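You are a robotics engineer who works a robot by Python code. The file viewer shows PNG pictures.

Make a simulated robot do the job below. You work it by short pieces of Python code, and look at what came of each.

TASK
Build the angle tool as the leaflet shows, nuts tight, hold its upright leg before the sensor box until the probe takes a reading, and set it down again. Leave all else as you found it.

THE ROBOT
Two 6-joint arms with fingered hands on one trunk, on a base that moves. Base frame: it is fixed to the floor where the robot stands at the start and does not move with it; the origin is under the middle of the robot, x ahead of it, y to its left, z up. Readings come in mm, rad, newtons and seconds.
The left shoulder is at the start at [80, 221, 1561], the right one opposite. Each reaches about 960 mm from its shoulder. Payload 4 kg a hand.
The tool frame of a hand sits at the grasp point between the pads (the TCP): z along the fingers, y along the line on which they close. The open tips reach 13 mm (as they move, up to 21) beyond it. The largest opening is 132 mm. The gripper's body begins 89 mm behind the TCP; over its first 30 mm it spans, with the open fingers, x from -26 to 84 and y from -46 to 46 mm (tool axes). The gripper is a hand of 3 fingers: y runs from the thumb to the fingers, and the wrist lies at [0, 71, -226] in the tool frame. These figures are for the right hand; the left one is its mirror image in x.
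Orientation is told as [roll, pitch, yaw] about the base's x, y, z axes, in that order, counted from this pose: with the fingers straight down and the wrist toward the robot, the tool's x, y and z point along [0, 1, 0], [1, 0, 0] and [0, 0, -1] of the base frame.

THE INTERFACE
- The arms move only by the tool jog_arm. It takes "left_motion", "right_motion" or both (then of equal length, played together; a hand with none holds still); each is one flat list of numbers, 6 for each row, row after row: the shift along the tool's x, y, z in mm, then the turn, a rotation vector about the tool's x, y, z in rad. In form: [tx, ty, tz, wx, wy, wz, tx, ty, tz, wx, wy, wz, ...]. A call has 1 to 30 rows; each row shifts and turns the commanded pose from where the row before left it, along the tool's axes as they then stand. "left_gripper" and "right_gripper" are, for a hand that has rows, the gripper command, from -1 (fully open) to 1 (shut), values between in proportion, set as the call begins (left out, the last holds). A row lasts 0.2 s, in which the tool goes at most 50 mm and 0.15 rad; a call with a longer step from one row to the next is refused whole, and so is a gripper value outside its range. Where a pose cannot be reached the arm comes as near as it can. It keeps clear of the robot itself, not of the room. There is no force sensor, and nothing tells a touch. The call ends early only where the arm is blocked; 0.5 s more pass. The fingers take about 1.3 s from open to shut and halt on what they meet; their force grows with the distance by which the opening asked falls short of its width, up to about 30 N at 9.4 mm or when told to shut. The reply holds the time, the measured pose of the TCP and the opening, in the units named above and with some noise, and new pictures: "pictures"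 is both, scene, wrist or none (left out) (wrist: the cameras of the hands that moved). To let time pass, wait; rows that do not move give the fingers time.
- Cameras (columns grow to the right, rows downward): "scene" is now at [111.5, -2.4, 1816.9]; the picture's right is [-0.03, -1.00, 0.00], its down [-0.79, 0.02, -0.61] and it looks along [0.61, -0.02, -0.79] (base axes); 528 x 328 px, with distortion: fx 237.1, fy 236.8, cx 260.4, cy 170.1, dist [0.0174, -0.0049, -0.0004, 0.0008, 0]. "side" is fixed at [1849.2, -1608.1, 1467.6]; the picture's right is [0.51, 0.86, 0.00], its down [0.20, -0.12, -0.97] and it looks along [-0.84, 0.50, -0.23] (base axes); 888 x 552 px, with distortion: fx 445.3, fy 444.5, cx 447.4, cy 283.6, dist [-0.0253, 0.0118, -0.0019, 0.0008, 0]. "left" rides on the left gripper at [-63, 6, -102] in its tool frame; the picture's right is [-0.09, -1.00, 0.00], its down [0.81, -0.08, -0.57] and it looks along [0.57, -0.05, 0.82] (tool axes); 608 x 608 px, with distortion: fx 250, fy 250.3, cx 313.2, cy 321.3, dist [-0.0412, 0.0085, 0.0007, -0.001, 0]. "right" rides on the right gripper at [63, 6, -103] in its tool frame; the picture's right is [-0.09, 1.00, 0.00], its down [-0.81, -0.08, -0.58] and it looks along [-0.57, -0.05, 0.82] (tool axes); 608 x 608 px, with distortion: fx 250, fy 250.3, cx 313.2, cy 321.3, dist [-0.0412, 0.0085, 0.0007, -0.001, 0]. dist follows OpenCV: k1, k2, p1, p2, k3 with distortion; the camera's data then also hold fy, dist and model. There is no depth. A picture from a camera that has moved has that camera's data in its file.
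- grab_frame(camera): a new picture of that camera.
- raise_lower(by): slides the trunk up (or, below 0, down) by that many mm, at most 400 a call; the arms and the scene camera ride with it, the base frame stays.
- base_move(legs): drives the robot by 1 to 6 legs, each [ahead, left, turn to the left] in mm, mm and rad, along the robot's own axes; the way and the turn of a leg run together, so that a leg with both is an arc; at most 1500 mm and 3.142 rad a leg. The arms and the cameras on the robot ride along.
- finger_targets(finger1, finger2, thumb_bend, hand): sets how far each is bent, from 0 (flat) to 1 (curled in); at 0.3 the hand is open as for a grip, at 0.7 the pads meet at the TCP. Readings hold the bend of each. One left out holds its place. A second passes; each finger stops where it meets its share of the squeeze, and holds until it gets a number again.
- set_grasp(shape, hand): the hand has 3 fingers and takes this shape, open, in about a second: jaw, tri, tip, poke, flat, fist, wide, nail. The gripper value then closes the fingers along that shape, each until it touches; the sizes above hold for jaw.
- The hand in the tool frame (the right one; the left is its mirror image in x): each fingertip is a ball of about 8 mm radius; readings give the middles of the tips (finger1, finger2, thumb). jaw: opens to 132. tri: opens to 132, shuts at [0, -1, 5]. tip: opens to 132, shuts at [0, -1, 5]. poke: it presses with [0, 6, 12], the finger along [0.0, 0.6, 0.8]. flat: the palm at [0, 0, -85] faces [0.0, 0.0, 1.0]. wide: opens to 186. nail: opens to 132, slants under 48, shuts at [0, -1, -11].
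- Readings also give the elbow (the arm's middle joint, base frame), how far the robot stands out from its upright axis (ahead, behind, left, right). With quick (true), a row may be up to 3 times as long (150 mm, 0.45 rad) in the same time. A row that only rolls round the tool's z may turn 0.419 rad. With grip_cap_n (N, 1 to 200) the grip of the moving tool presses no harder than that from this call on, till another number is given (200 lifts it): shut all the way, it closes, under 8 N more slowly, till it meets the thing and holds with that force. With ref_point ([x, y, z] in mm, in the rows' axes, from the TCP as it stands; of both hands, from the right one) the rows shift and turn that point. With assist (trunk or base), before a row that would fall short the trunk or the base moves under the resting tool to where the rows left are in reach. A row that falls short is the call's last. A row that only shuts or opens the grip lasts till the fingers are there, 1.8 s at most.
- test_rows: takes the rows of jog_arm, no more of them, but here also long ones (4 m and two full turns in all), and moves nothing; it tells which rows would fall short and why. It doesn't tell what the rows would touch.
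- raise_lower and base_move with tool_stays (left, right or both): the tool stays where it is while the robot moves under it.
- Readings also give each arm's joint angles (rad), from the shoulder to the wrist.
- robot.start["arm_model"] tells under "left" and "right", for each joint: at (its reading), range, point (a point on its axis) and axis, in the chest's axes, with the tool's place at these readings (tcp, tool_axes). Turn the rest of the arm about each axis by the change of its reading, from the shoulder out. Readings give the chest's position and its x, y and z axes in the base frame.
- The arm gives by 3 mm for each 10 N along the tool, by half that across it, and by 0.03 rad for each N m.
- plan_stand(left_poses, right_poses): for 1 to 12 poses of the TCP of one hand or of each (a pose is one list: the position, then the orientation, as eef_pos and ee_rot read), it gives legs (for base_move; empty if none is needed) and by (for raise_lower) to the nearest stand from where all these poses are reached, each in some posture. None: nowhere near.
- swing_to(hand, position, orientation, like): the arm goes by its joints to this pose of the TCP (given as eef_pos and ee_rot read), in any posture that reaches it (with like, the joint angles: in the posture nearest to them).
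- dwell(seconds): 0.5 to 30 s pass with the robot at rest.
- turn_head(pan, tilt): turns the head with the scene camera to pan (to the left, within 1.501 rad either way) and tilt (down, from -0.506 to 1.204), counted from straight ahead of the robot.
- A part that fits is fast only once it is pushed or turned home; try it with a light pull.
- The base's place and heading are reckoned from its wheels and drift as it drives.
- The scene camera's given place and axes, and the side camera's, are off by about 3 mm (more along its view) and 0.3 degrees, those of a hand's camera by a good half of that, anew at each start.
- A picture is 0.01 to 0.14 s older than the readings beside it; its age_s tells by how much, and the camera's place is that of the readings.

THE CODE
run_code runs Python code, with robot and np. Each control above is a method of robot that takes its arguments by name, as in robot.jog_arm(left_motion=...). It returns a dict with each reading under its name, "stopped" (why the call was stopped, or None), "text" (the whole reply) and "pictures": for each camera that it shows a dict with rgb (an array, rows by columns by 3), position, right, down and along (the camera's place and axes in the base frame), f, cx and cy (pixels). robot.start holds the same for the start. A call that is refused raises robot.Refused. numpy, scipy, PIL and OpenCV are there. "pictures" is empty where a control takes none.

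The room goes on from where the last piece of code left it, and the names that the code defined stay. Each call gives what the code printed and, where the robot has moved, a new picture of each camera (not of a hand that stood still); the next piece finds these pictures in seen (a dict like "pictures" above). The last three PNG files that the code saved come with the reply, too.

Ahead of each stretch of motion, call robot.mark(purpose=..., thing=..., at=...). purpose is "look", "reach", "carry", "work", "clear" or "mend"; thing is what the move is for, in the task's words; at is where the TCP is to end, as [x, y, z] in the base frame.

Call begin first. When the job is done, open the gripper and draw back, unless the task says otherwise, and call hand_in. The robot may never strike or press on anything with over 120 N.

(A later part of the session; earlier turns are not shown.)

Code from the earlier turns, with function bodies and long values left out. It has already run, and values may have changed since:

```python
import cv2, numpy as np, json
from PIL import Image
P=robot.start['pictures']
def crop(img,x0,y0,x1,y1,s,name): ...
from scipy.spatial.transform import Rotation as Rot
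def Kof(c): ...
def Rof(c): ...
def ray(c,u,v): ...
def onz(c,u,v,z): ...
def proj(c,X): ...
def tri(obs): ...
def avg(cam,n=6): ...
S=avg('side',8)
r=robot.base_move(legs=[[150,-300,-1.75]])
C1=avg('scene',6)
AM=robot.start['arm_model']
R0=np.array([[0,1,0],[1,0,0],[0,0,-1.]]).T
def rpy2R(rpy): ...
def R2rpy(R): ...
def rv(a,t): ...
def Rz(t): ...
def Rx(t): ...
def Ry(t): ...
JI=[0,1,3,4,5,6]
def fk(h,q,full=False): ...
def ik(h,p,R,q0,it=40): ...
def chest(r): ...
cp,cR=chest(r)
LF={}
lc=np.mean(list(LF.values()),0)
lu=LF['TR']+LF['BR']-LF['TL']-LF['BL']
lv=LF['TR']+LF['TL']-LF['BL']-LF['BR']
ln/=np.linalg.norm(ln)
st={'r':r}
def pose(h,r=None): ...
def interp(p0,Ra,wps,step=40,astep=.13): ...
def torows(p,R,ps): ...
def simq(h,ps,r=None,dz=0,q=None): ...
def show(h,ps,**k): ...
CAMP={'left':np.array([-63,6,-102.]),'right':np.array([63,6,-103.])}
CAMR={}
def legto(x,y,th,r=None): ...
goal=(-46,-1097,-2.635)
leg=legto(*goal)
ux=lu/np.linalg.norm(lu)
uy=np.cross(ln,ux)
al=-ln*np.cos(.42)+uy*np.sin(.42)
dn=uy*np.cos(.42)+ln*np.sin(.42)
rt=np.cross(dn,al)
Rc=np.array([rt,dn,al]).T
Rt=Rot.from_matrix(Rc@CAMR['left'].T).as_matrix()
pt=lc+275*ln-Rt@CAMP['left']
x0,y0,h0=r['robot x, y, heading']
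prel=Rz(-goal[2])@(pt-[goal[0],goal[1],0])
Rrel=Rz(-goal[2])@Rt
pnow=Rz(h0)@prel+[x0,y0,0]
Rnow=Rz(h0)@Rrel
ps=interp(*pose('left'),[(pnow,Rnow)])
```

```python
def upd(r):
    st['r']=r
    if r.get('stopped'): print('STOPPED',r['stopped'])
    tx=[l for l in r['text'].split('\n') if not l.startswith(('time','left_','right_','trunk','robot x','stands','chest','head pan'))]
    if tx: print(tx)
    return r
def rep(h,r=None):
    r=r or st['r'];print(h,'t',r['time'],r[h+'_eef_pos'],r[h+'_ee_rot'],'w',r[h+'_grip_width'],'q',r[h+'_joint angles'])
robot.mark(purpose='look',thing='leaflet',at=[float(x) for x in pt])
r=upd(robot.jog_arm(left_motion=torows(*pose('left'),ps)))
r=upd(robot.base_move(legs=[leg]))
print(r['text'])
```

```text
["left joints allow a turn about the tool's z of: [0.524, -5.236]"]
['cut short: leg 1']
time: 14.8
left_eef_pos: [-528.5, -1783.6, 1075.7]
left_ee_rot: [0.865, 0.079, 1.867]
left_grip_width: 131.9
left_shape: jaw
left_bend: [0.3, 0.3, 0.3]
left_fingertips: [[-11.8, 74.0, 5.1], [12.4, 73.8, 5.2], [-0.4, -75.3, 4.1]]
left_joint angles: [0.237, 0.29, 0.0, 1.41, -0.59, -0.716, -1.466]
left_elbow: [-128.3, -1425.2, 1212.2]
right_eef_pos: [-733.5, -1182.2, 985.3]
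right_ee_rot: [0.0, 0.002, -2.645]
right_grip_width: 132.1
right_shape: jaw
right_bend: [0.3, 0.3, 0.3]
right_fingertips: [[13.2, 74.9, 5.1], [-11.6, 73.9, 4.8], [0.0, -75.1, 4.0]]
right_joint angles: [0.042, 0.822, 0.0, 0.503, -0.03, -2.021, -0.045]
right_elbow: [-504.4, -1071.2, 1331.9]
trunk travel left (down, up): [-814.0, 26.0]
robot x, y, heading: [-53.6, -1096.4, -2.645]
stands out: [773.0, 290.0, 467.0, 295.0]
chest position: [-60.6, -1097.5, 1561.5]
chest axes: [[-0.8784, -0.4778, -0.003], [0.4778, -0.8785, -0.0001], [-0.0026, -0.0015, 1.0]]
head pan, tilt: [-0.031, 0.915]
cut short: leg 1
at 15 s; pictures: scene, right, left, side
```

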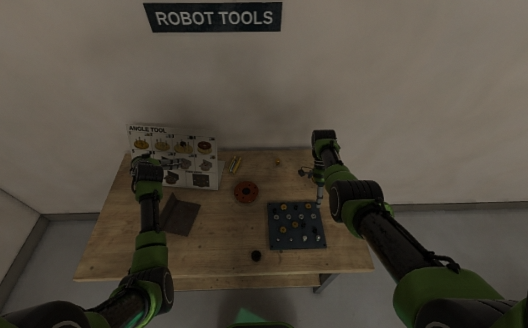

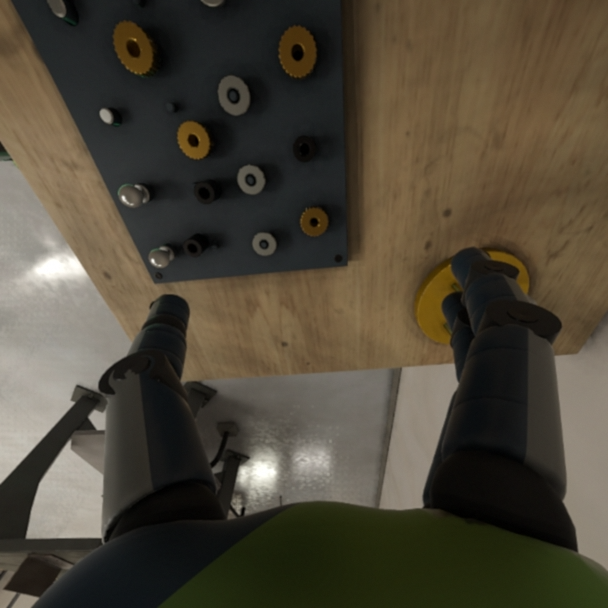

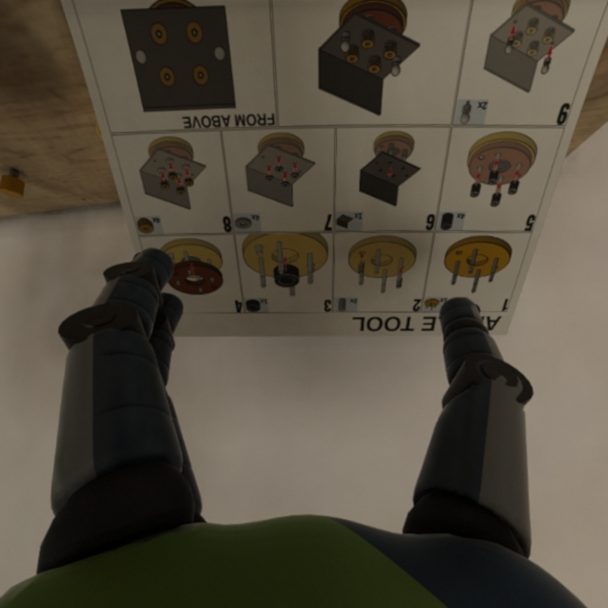

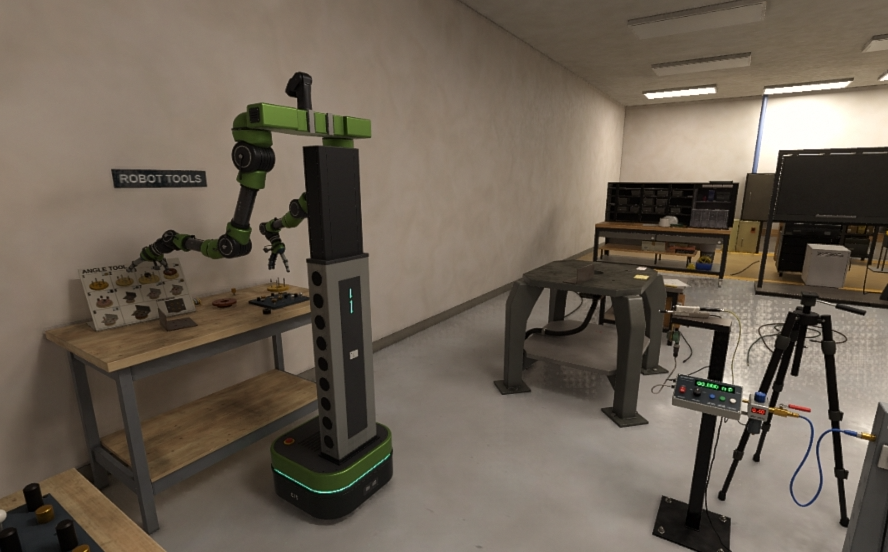

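```python
def avgf(cam,n=6):
    fs=[robot.grab_frame(camera=cam)['pictures'][cam] for i in range(n)]
    c=dict(fs[-1]); c['f32']=np.mean([f['rgb'].astype(np.float32) for f in fs],0); c['rgb']=np.clip(c['f32']+.5,0,255).astype(np.uint8)
    for k in ('position','right','down','along'): c[k]=np.mean([f[k] for f in fs],0)
    return c
def plane(c,o,ux,uy,w,h,s,gain=1.,gamma=1.):
    # o = top left corner, ux right, uy down
    xs,ys=np.meshgrid(np.arange(int(w*s))/s,np.arange(int(h*s))/s)
    X=o+xs[...,None]*ux+ys[...,None]*uy
    Xc=(X-c['position'])@Rof(c).T; x=Xc[...,0]/Xc[...,2];y=Xc[...,1]/Xc[...,2];k1,k2,p1,p2,k3=c['dist'];r2=x*x+y*y;f=1+k1*r2+k2*r2*r2
    u=c['f']*(x*f+2*p1*x*y+p2*(r2+2*x*x))+c['cx'];v=c['fy']*(y*f+p1*(r2+2*y*y)+2*p2*x*y)+c['cy']
    u[Xc[...,2]<=0]=-10
    im=cv2.remap(c.get('f32',c['rgb'].astype(np.float32)),u.astype(np.float32),v.astype(np.float32),cv2.INTER_CUBIC)
    return np.clip(255*(np.clip(im*gain,0,None)/255)**gamma,0,255).astype(np.uint8)
L1=avgf('left',16)
im=plane(L1,lc-220*ux+150*uy,ux,-uy,440,300,3.4,1.7)
Image.fromarray(im).save('a.png')
```

```text
at 15 s; pictures: a.png
```

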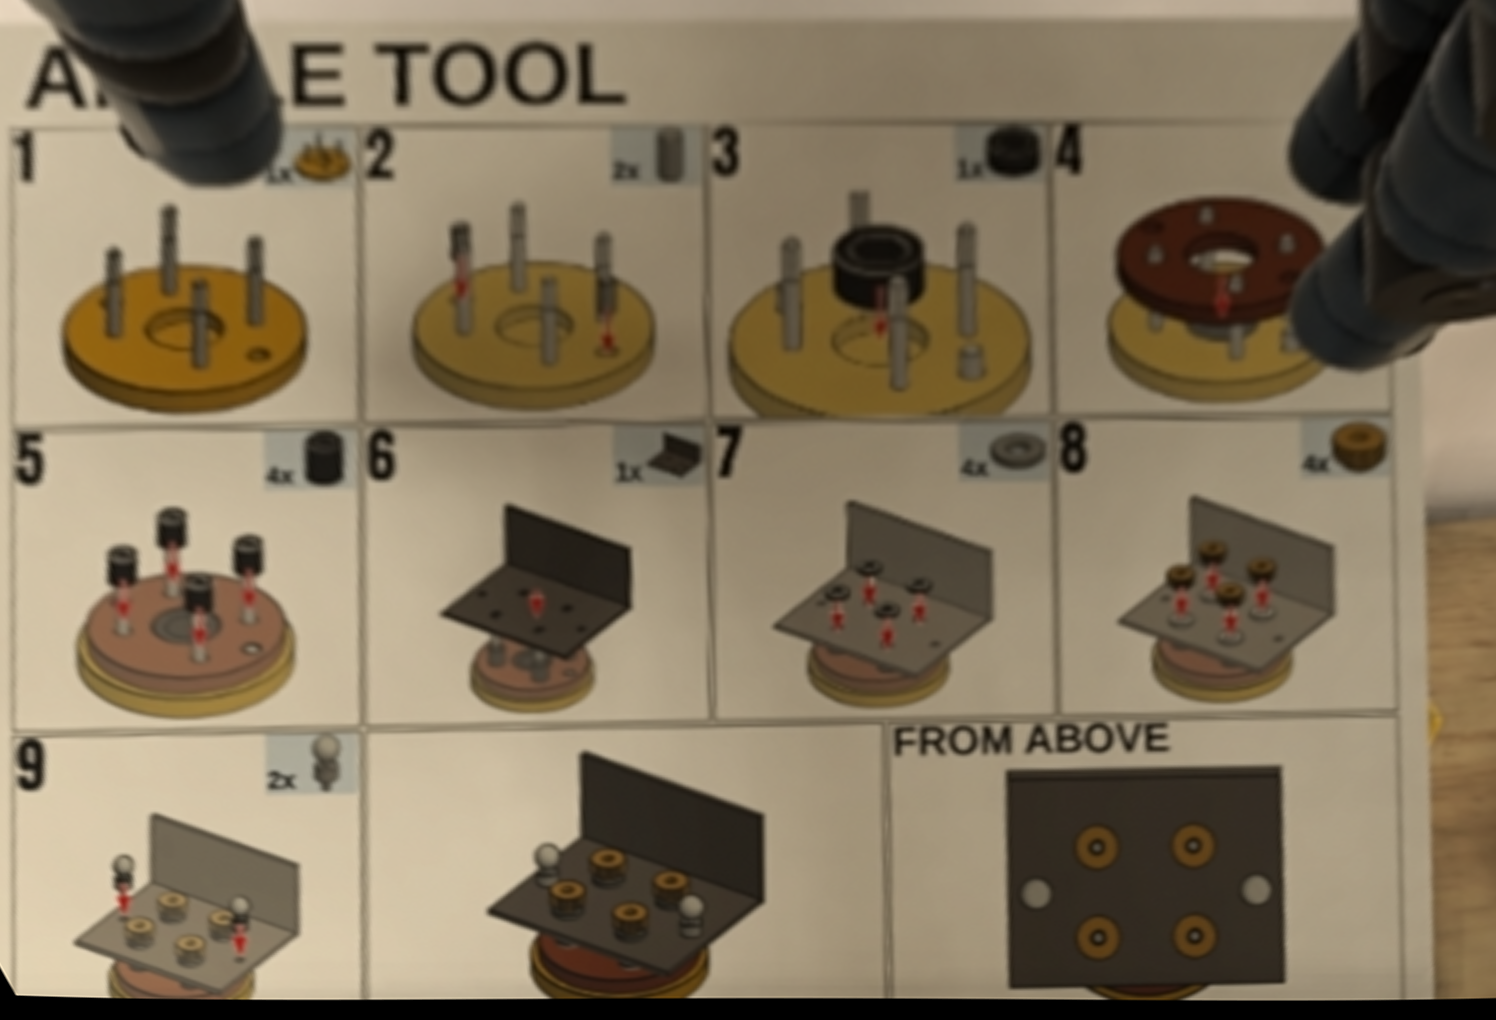

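```python
C2=avgf('scene',12);R2=avgf('right',12)
x0,y0,h0=st['r']['robot x, y, heading']
# local frame W: x ahead of the robot's stand, y left
WO=np.array([x0,y0,0.]);WR=Rz(h0)
def W2B(p): return WO+WR@np.array(p,float)
def B2W(p): return WR.T@(np.array(p,float)-WO)
def top(c,xc,yc,z,w,h,s,gain=1.6,gamma=.85,name=None,grid=None):
    o=W2B([xc+h/2,yc+w/2,z]); im=plane(c,o,-WR[:,1],-WR[:,0],w,h,s,gain,gamma).copy()
    if grid:
        for x in np.arange(np.ceil((xc-h/2)/grid)*grid,xc+h/2,grid):
            v=int(round((xc+h/2-x)*s));cv2.line(im,(0,v),(12,v),(0,255,255),1);cv2.putText(im,'%d'%x,(14,v+4),0,.4,(0,255,255),1)
        for y in np.arange(np.ceil((yc-w/2)/grid)*grid,yc+w/2,grid):
            u=int(round((yc+w/2-y)*s));cv2.line(im,(u,0),(u,12),(0,255,255),1);cv2.putText(im,'%d'%y,(u-14,24),0,.4,(0,255,255),1)
    if name: Image.fromarray(im).save(name)
    return im
top(C2,690,0,820,1100,680,1.4,name='a.png',grid=50)
im=np.clip(255*(R2['f32'][0:300,0:380]*1.5/255)**.8,0,255).astype(np.uint8);crop(im,0,0,380,300,4,'b.png')
im=plane(L1,lc-220*ux+125*uy,ux,-uy,330,100,5,1.7);Image.fromarray(im).save('c.png')
```

```text
at 15 s; pictures: a.png, b.png, c.png
```

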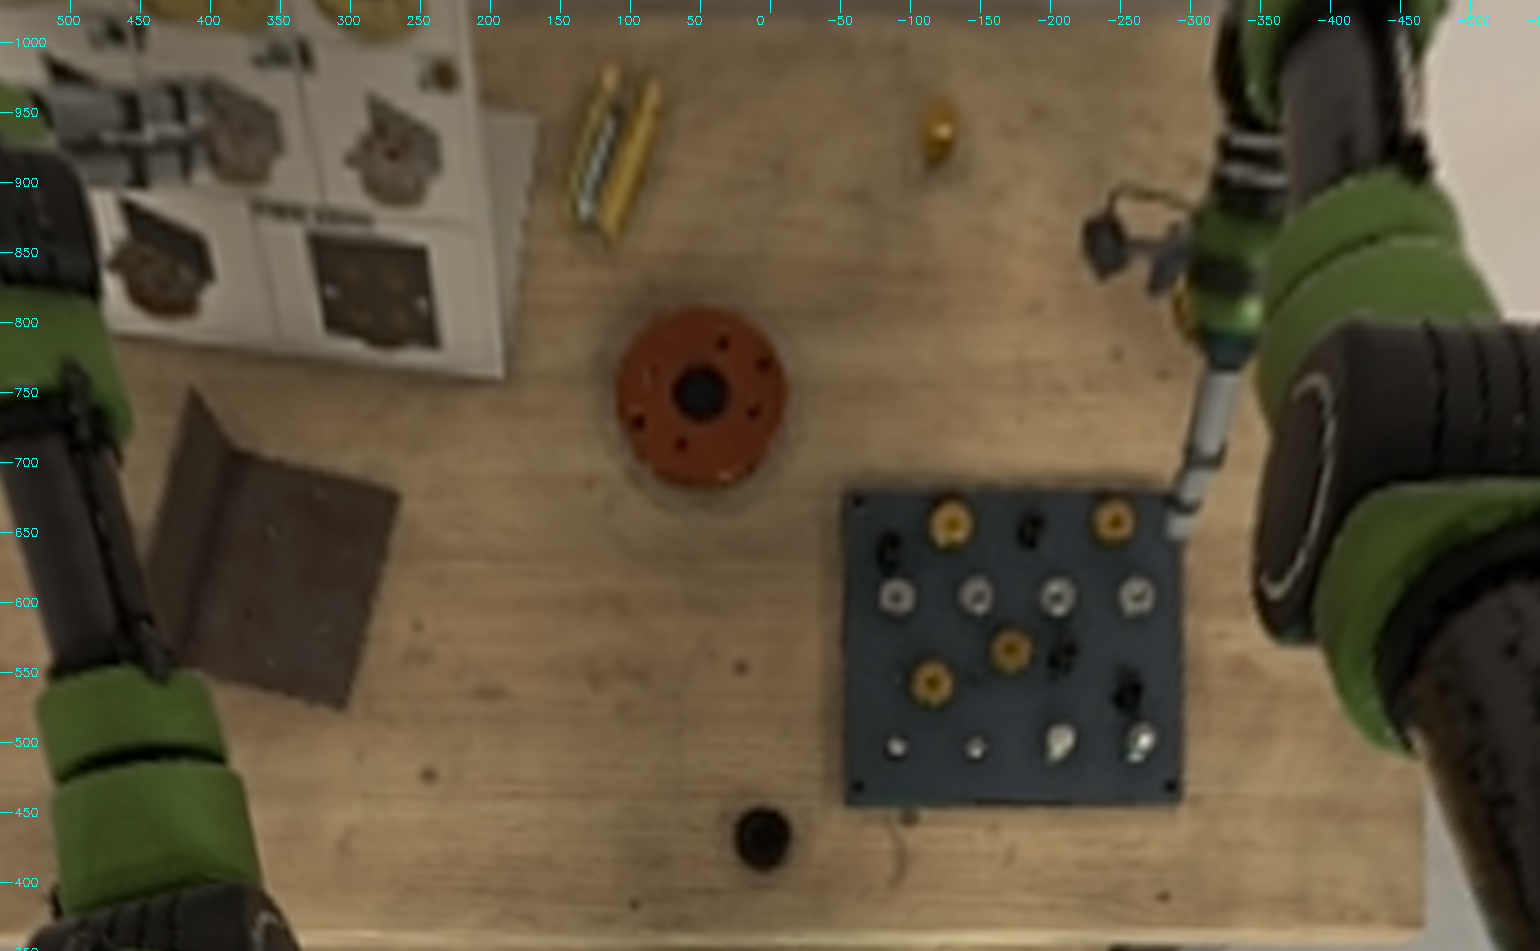

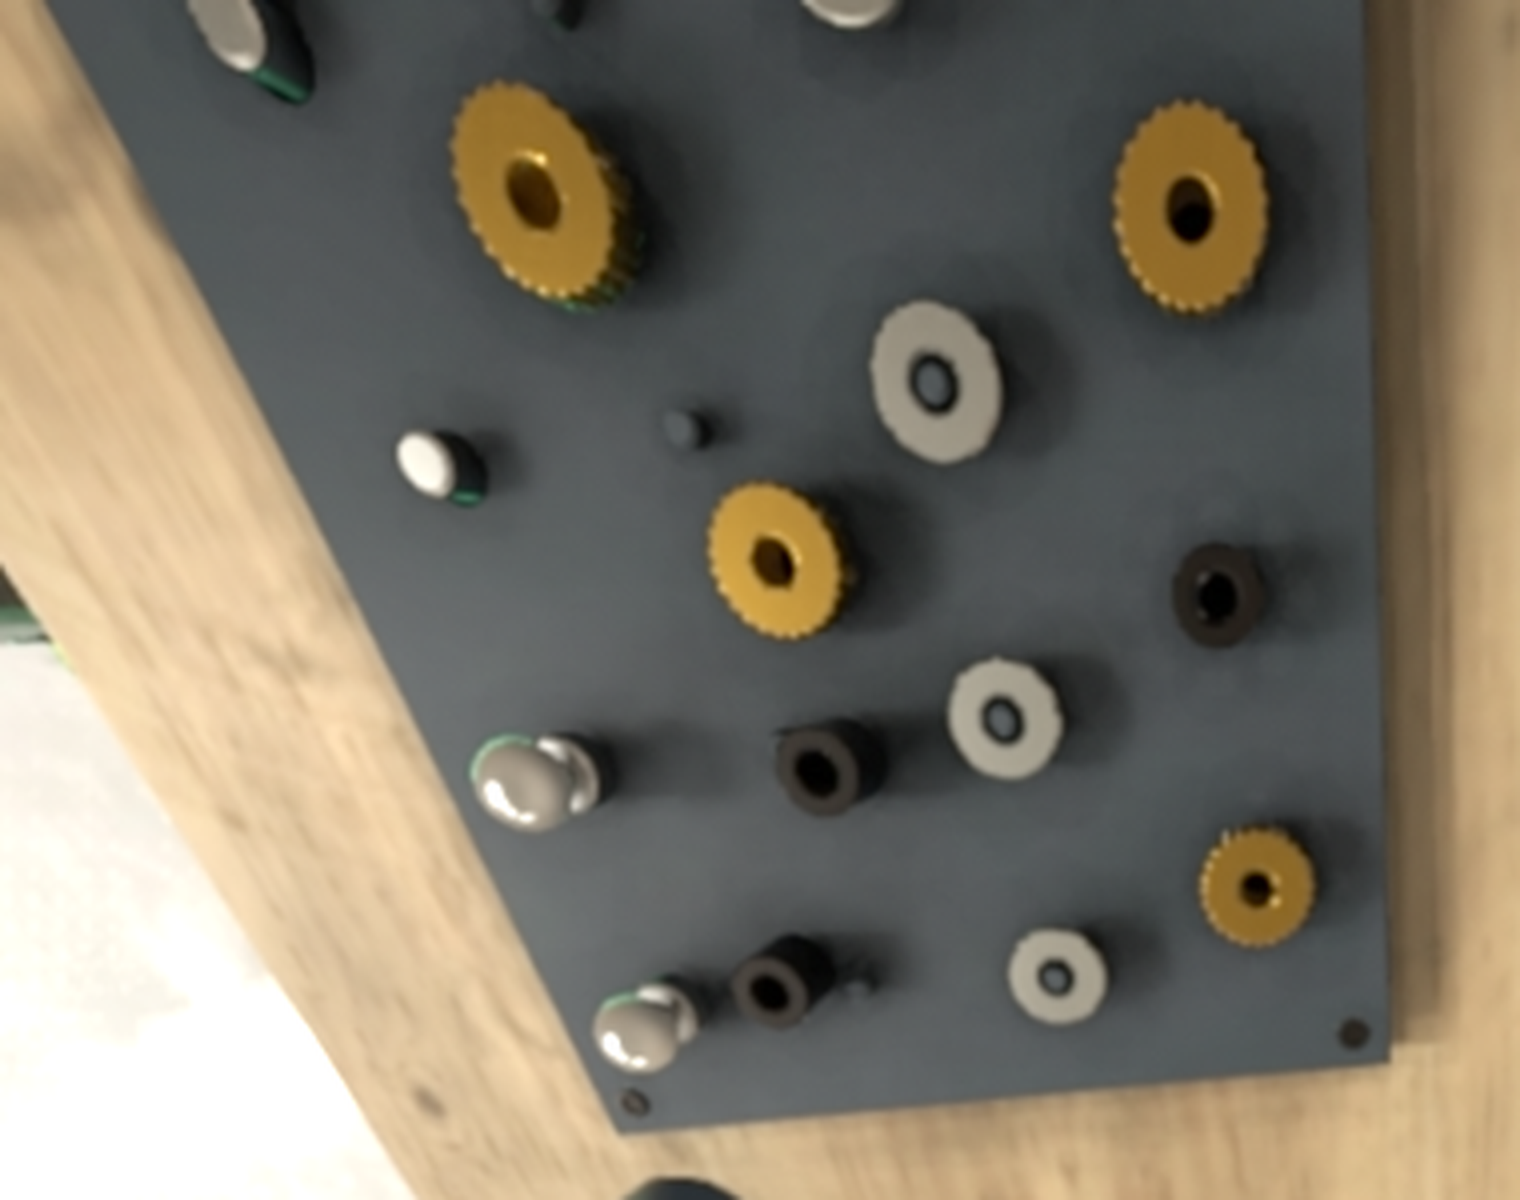

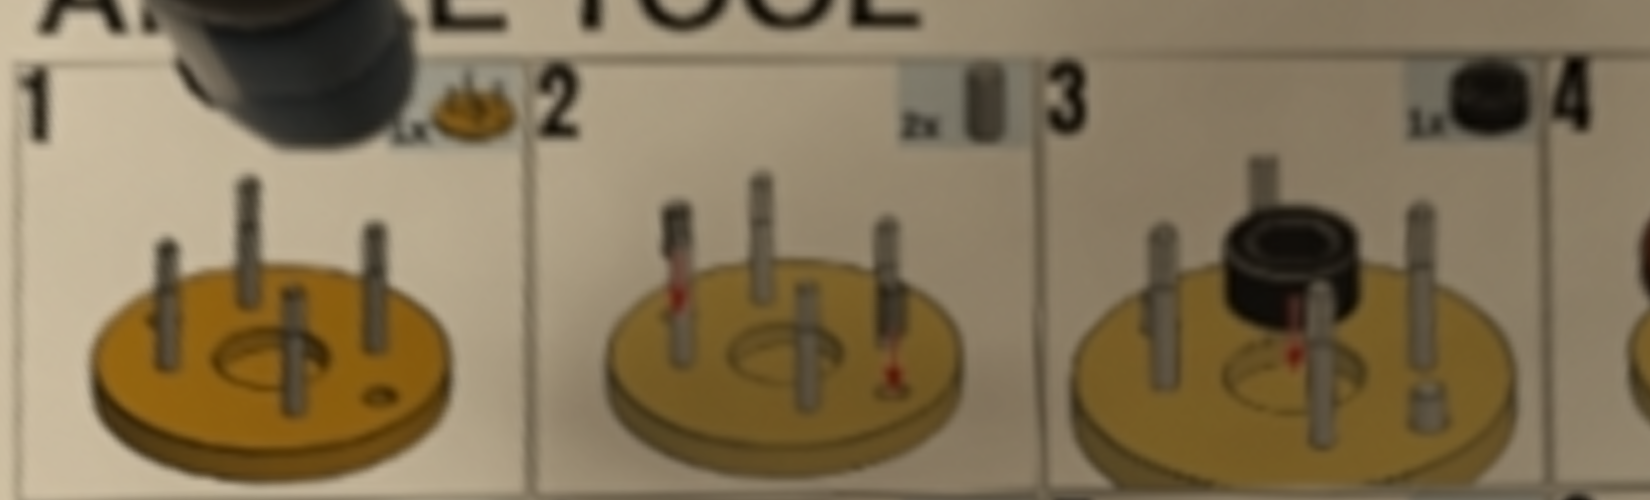

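```python
for cam in ('right','left'):
    fs=[robot.grab_frame(camera=cam) for i in range(12)]
    print(fs[0]['text'][:600], fs[0]['taken'])
    ps_=np.array([f['pictures'][cam]['position'] for f in fs]);al_=np.array([f['pictures'][cam]['along'] for f in fs])
    print(cam,ps_.mean(0),ps_.std(0).round(3).tolist(),al_.std(0).round(5).tolist())
    p,R=pose(cam);print(R.T@(ps_.mean(0)-p))
crop(np.clip(C2['rgb']*1.8,0,255).astype(np.uint8),180,230,400,328,6,'a.png')
for z in (250,300): print('shelf',B2W(onz(C2,250,288,z)))
print('leg foot',B2W(onz(C2,316,292,0)),'edge',B2W(onz(C2,250,273,820)))
print('base plate',B2W(onz(R2,473,297,832)),B2W(onz(C1,377,146,832)))
top(R2,720,-270,832,420,360,3,1.2,name='b.png',grid=25)
```

```text
taken 
right [ -705.6 -1239.9  1088.7] [0.0, 0.0, 0.0] [0.0, 0.0, 0.0]
[  64.     2.8 -103.4]
taken 
left [ -413.7 -1743.6  1096.3] [0.0, 0.0, 0.0] [0.0, 0.0, 0.0]
[ -62.9    3.1 -106. ]
shelf [421.  49. 250.]
shelf [411.1  47.3 300. ]
leg foot [ 432.7 -397.6    0. ] edge [362.9  29.4 820. ]
base plate [ 818.1 -345.8  832. ] [ 819.  -355.2  832. ]
at 15 s; pictures: a.png, b.png
```

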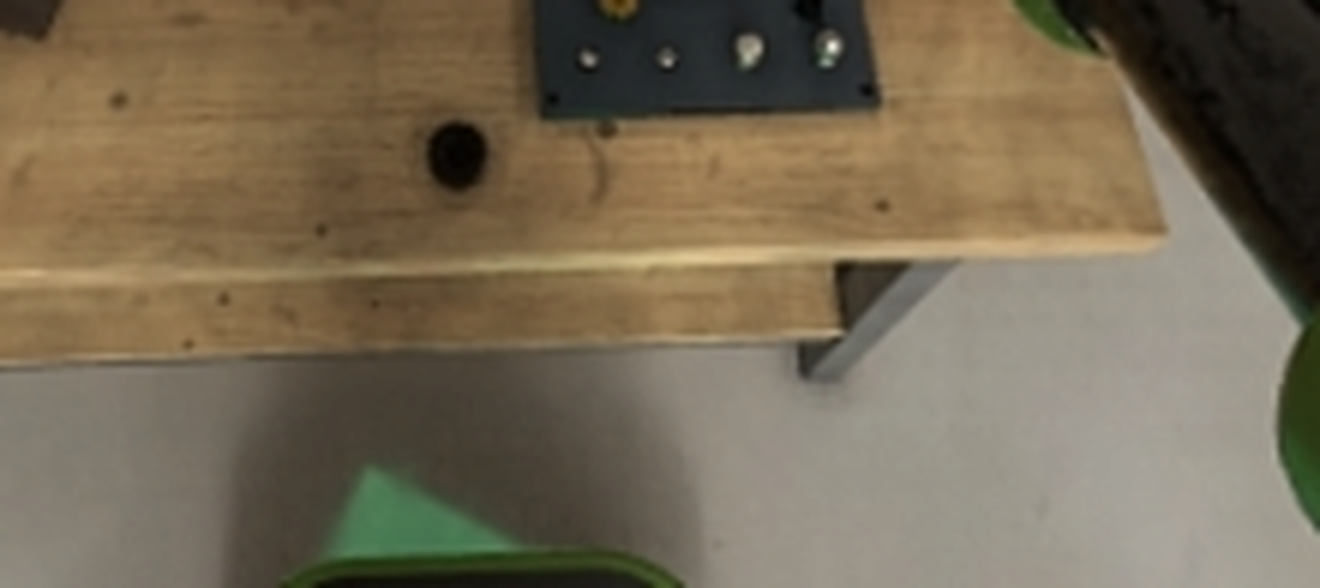

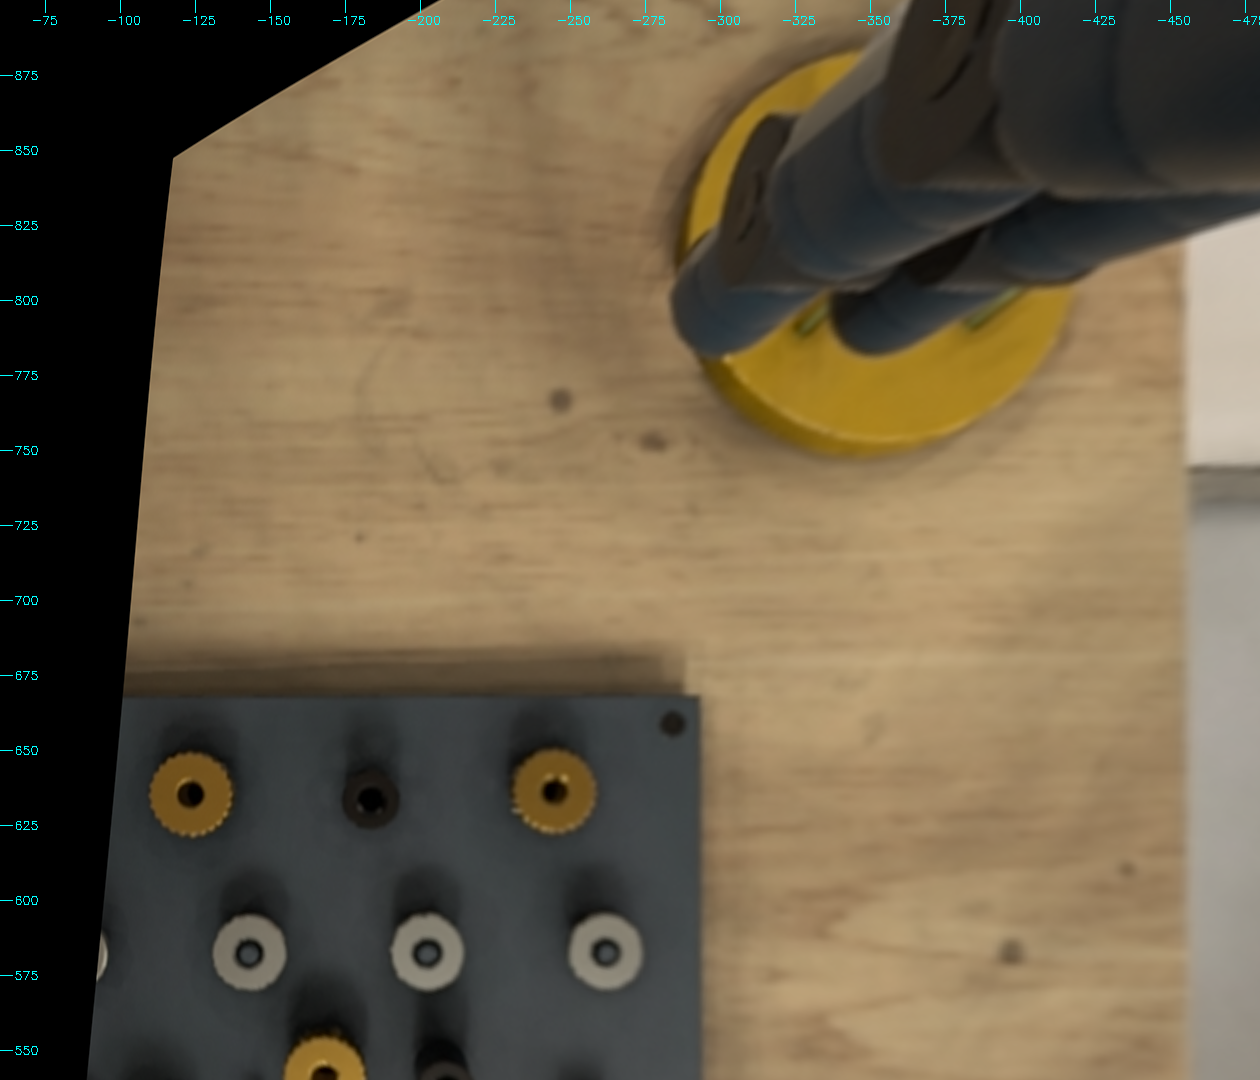

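```python
def RW(yaw,tx=0,ty=0):
    # fingers down, yaw in degrees in W; then leaned about W's x and y (degrees)
    return WR@Rx(np.radians(tx))@Ry(np.radians(ty))@Rz(np.radians(yaw))@R0
def PW(x,y,z,yaw,step=40,tx=0,ty=0): return (W2B([x,y,z]),RW(yaw,tx,ty),step)
def showW(h,ps,**k):
    for (q,er),(p,R) in zip(simq(h,ps,**k),ps): print(B2W(p),' '.join('%.2f'%x for x in q[JI]),'%.1f'%er)
def resample(ps,n):
    ps=list(ps); return ps+[ps[-1]]*(n-len(ps))
psR=interp(*pose('right'),[PW(660,-300,1000,150)])
showW('right',psR)
psL=interp(*pose('left'),[PW(470,330,1010,-135,25)])
showW('left',psL)
q=simq('right',psR)[-1][0]
for dz in (-120,-150,-180,-210):
    for yaw in (150,160):
        print(dz,yaw,[ (round(er,1)) for _,er in simq('right',interp(*psR[-1],[PW(818-75,-350,833,yaw)]),dz=dz,q=q)][-3:])
```

```text
[ 639.7 -250.9  986. ] 0.03 0.88 0.38 -0.11 -1.96 -0.16 0.0
[ 640.7 -253.4  986.7] 0.02 0.87 0.41 -0.19 -1.96 -0.28 0.0
[ 641.7 -255.8  987.4] 0.01 0.85 0.46 -0.26 -1.96 -0.40 0.0
[ 642.7 -258.3  988.1] 0.00 0.82 0.52 -0.34 -1.95 -0.53 0.0
[ 643.7 -260.8  988.8] -0.00 0.79 0.58 -0.41 -1.94 -0.65 0.0
[ 644.8 -263.2  989.5] -0.01 0.76 0.64 -0.48 -1.92 -0.78 0.0
[ 645.8 -265.7  990.2] -0.02 0.73 0.70 -0.53 -1.88 -0.90 0.0
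[ 646.8 -268.1  990.9] -0.02 0.69 0.76 -0.59 -1.85 -1.02 0.0
[ 647.8 -270.6  991.6] -0.03 0.66 0.82 -0.63 -1.80 -1.14 0.0
[ 648.8 -273.   992.3] -0.03 0.63 0.88 -0.66 -1.75 -1.26 0.0
[ 649.8 -275.5  993. ] -0.03 0.60 0.93 -0.68 -1.69 -1.37 0.0
[ 650.9 -277.9  993.7] -0.03 0.57 0.99 -0.70 -1.63 -1.48 0.0
[ 651.9 -280.4  994.4] -0.02 0.54 1.04 -0.70 -1.56 -1.60 0.0
[ 652.9 -282.8  995.1] -0.02 0.51 1.09 -0.69 -1.49 -1.71 0.0
[ 653.9 -285.3  995.8] -0.01 0.49 1.13 -0.67 -1.42 -1.82 0.0
[ 654.9 -287.7  996.5] 0.00 0.46 1.17 -0.64 -1.35 -1.94 0.0
[ 655.9 -290.2  997.2] 0.01 0.44 1.21 -0.60 -1.28 -2.07 0.0
[ 657.  -292.6  997.9] 0.03 0.42 1.24 -0.55 -1.22 -2.19 0.0
[ 658.  -295.1  998.6] 0.04 0.40 1.27 -0.49 -1.16 -2.33 0.0
[ 659.  -297.5  999.3] 0.06 0.39 1.29 -0.41 -1.11 -2.48 0.0
[ 660. -300. 1000.] 0.08 0.38 1.30 -0.32 -1.06 -2.63 0.0
[ 722.   373.9 1070.2] 0.24 0.26 1.46 -0.54 -0.77 -1.59 0.0
[ 699.1  369.9 1064.8] 0.24 0.23 1.53 -0.48 -0.81 -1.72 0.0
[ 676.2  366.  1059.3] 0.24 0.19 1.59 -0.44 -0.87 -1.83 0.0
[ 653.3  362.  1053.8] 0.25 0.16 1.64 -0.41 -0.92 -1.94 0.0
[ 630.4  358.  1048.3] 0.25 0.12 1.69 -0.39 -0.97 -2.03 0.0
[ 607.5  354.  1042.8] 0.24 0.09 1.74 -0.37 -1.01 -2.12 0.0
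[ 584.6  350.  1037.4] 0.24 0.06 1.78 -0.36 -1.06 -2.20 0.0
[ 561.6  346.  1031.9] 0.23 0.03 1.82 -0.36 -1.11 -2.28 0.0
[ 538.7  342.  1026.4] 0.22 0.00 1.85 -0.36 -1.15 -2.35 0.0
[ 515.8  338.  1021. ] 0.21 -0.03 1.88 -0.37 -1.19 -2.41 0.0
[ 492.9  334.  1015.5] 0.19 -0.06 1.91 -0.38 -1.23 -2.47 0.0
[ 470.  330. 1010.] 0.18 -0.09 1.93 -0.39 -1.26 -2.53 0.0
-120 150 [np.float64(0.0), np.float64(0.0), np.float64(0.0)]
-120 160 [np.float64(0.0), np.float64(0.0), np.float64(0.0)]
-150 150 [np.float64(0.0), np.float64(0.0), np.float64(0.0)]
-150 160 [np.float64(0.0), np.float64(0.0), np.float64(0.0)]
-180 150 [np.float64(0.0), np.float64(0.0), np.float64(0.0)]
-180 160 [np.float64(0.0), np.float64(0.0), np.float64(0.0)]
-210 150 [np.float64(0.0), np.float64(0.0), np.float64(0.0)]
-210 160 [np.float64(0.0), np.float64(0.0), np.float64(0.0)]
at 15 s; pictures: none, as the robot has not moved
```

```python
FR=[]  # kept frames
robot.mark(purpose='reach',thing='base plate',at=[float(x) for x in W2B([818,-350,833])])
psL=interp(*pose('left'),[PW(470,330,1010,-135,14.5)]);print(len(psL),len(psR))
n=max(len(psL),len(psR))
r=upd(robot.jog_arm(left_motion=torows(*pose('left'),resample(psL,n)),right_motion=torows(*pose('right'),resample(psR,n))))
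rep('left');rep('right')
La=avgf('left',6);Ra=avgf('right',6)
for h,c in (('left',La),('right',Ra)):
    p,R=pose(h);print(R.T@(c['position']-p))
r=upd(robot.base_move(legs=[[75,0,0]]))
print(r['robot x, y, heading']);rep('left');rep('right')
```

```text
20 21
["left joints allow a turn about the tool's z of: [0.349, -1.222]", "right joints allow a turn about the tool's z of: [2.269, -0.175]"]
left t 20.4 [-307.6, -1610.8, 1011.4] [-0.002, -0.003, 1.277] w 131.9 q [0.187, -0.099, 0.0, 1.937, -0.387, -1.253, -2.539]
right t 20.4 [-773.6, -1147.1, 1001.2] [-0.001, 0.007, -0.025] w 132.1 q [0.08, 0.354, 0.0, 1.34, -0.321, -1.063, -2.635]
[ -62.3    5.  -102. ]
[  63.6    6.1 -104. ]
[-118.0, -1129.6, -2.646]
left t 22.5 [-371.0, -1644.1, 1012.0] [-0.002, 0.001, 1.273] w 131.9 q [0.188, -0.099, 0.0, 1.936, -0.386, -1.253, -2.541]
right t 22.5 [-834.2, -1177.5, 1002.7] [0.001, 0.006, -0.028] w 132.1 q [0.08, 0.354, 0.0, 1.34, -0.321, -1.063, -2.635]
at 22 s; pictures: scene, right, left, side
```

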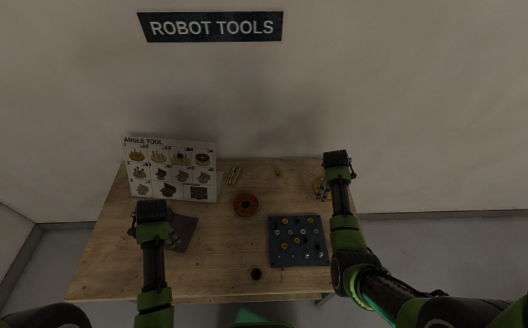

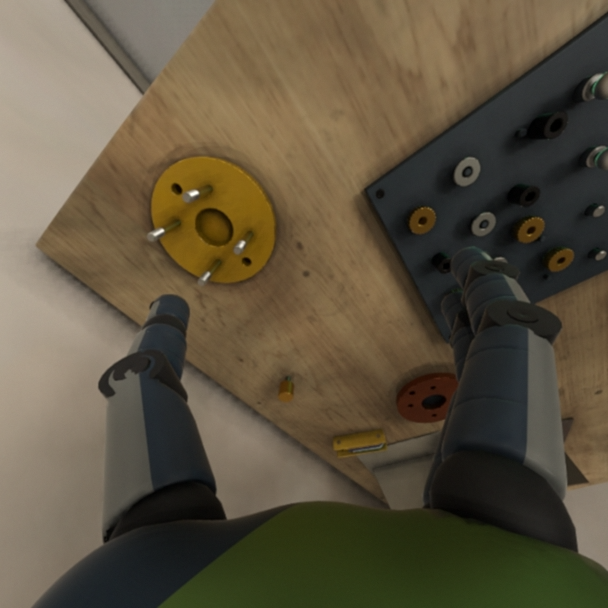

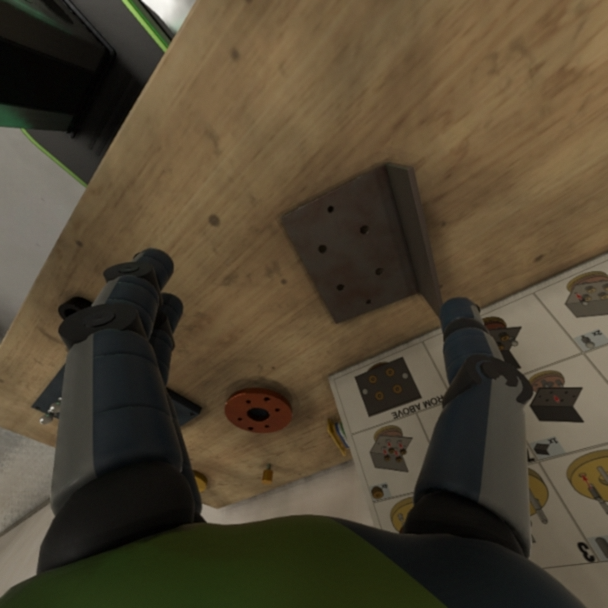

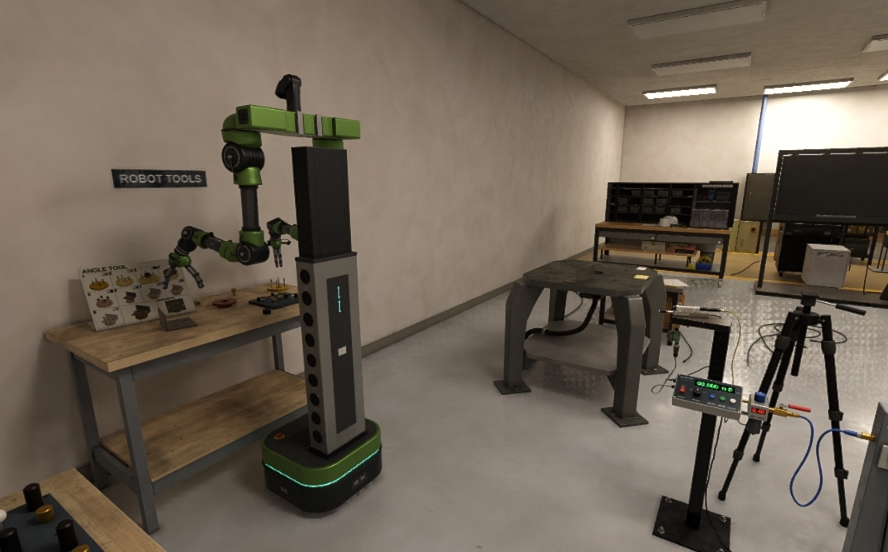

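```python
D=[]
for i in range(5):
    rr=robot.dwell(seconds=0.5); g={h:robot.grab_frame(camera=h)['pictures'][h] for h in ('left','right')}
    D.append((rr,g))
    print(rr['right_eef_pos'],rr['right_ee_rot'],g['right']['position'],g['right']['along'].round(4).tolist(),rr['robot x, y, heading'],rr['chest position'],rr['right_joint angles'])
for h in ('left','right'):
    for rr,g in D:
        p,R=pose(h,rr);print(h,R.T@(g[h]['position']-p),(Rot.from_matrix(R.T@Rof(g[h]).T@CAMR[h].T).as_rotvec()*1000))
st['r']=rr
```

```text
[-836.4, -1176.7, 1002.6] [0.001, 0.006, -0.028] [ -826.7 -1115.4  1104.6] [-0.0742, -0.5712, -0.8175] [-118.3, -1129.7, -2.646] [-123.2, -1131.3, 1562.0] [0.08, 0.354, 0.0, 1.344, -0.321, -1.065, -2.635]
[-837.9, -1178.4, 1001.8] [0.001, 0.004, -0.028] [ -827.9 -1116.1  1103.8] [-0.0732, -0.5715, -0.8173] [-118.2, -1129.7, -2.646] [-123.7, -1131.6, 1561.9] [0.08, 0.356, 0.0, 1.34, -0.321, -1.063, -2.635]
[-837.4, -1178.1, 1001.9] [0.001, 0.004, -0.028] [ -827.4 -1115.9  1103.9] [-0.0733, -0.5716, -0.8172] [-118.2, -1129.7, -2.646] [-123.1, -1131.3, 1562.0] [0.08, 0.356, 0.0, 1.34, -0.321, -1.063, -2.635]
[-837.4, -1178.1, 1002.1] [0.001, 0.006, -0.028] [ -826.8 -1114.9  1105.1] [-0.073, -0.5705, -0.818] [-118.2, -1129.7, -2.646] [-123.0, -1131.2, 1562.0] [0.08, 0.356, 0.0, 1.342, -0.321, -1.063, -2.635]
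[-837.4, -1178.1, 1001.9] [0.001, 0.004, -0.028] [ -826.9 -1114.9  1105. ] [-0.0729, -0.5704, -0.8181] [-118.2, -1129.7, -2.646] [-123.2, -1131.3, 1562.0] [0.08, 0.356, 0.0, 1.34, -0.321, -1.063, -2.635]
left [ -63.4    5.8 -105.3] [-3.4 -2.2 -2. ]
left [ -61.5    5.6 -104.4] [-0.5 -1.1 -1.3]
left [ -61.     4.8 -103.2] [-0.4 -0.9 -1.4]
left [ -61.     4.5 -103.2] [-2.2 -0.8 -1.4]
left [ -61.1    4.8 -103.2] [-0.3 -0.9 -1.3]
right [  61.6    7.4 -102. ] [ 1.3  0.  -0.1]
right [  62.7    7.8 -102. ] [ 2.3 -0.3 -0.5]
right [  62.6    7.8 -102. ] [ 2.5 -0.4 -0.5]
right [  63.6    8.2 -103. ] [ 0.7  1.  -1.4]
right [  63.6    8.3 -103.1] [ 2.6  1.1 -1.4]
at 25 s; pictures: scene, side
```

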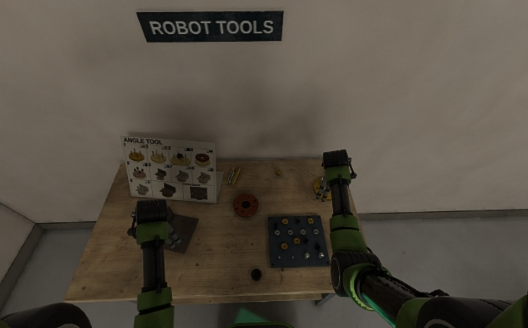

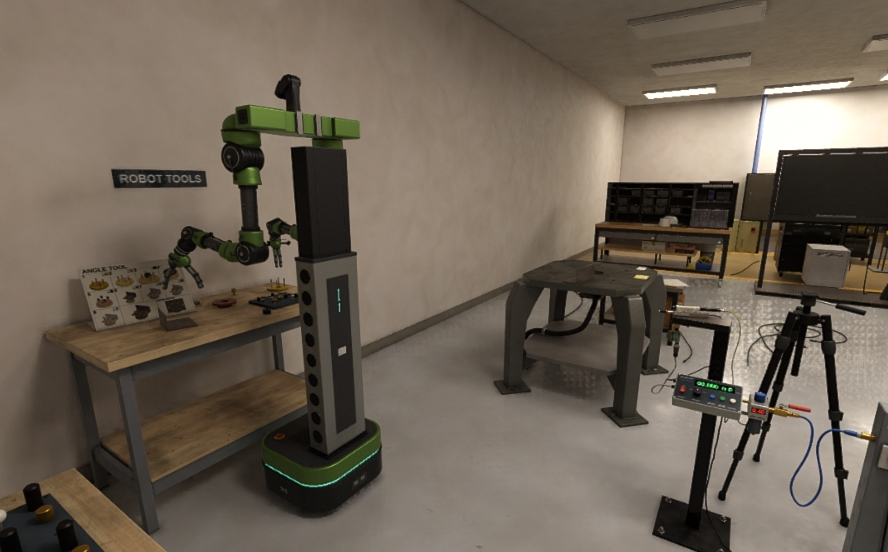

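```python
Rb=avgf('right',8);Lb=avgf('left',8)
for h,c in (('right',Rb),('left',Lb)):
    for k in ('position','right','down','along'): c[k]=np.mean([g[h][k] for _,g in D],0)
def toW(c):
    c=dict(c);c['position']=B2W(c['position'])
    Rm=Rot.from_matrix((Rof(c)@WR).T).as_matrix()
    c['right'],c['down'],c['along']=Rm.T; return c
def topW(c,xc,yc,z,w,h,s,gain=1.3,gamma=.85,name=None,grid=None):
    im=plane(c,np.array([xc+h/2,yc+w/2,z]),np.array([0,-1.,0]),np.array([-1.,0,0]),w,h,s,gain,gamma).copy()
    if grid:
        for x in np.arange(np.ceil((xc-h/2)/grid)*grid,xc+h/2,grid):
            v=int(round((xc+h/2-x)*s));cv2.line(im,(0,v),(12,v),(0,255,255),1);cv2.putText(im,'%d'%x,(14,v+4),0,.4,(0,255,255),1)
        for y in np.arange(np.ceil((yc-w/2)/grid)*grid,yc+w/2,grid):
            u=int(round((yc+w/2-y)*s));cv2.line(im,(u,0),(u,12),(0,255,255),1);cv2.putText(im,'%d'%y,(u-14,24),0,.4,(0,255,255),1)
    if name: Image.fromarray(im).save(name)
    return im
V={k:toW(c) for k,c in dict(R2=R2,Ra=Ra,Rb=Rb,La=La,Lb=Lb,L1=L1).items()}
ims=[topW(V[k],660,-200,820,560,640,1.3,grid=50) for k in ('Ra','Rb')]
Image.fromarray(np.hstack(ims)).save('a.png')
ims=[topW(V[k],660,250,820,560,640,1.3,grid=50) for k in ('La','Lb')]
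Image.fromarray(np.hstack(ims)).save('b.png')
crop(np.clip(Rb['f32']*1.4,0,255).astype(np.uint8),135,145,290,300,7,'c.png')
```

```text
at 25 s; pictures: a.png, b.png, c.png
```

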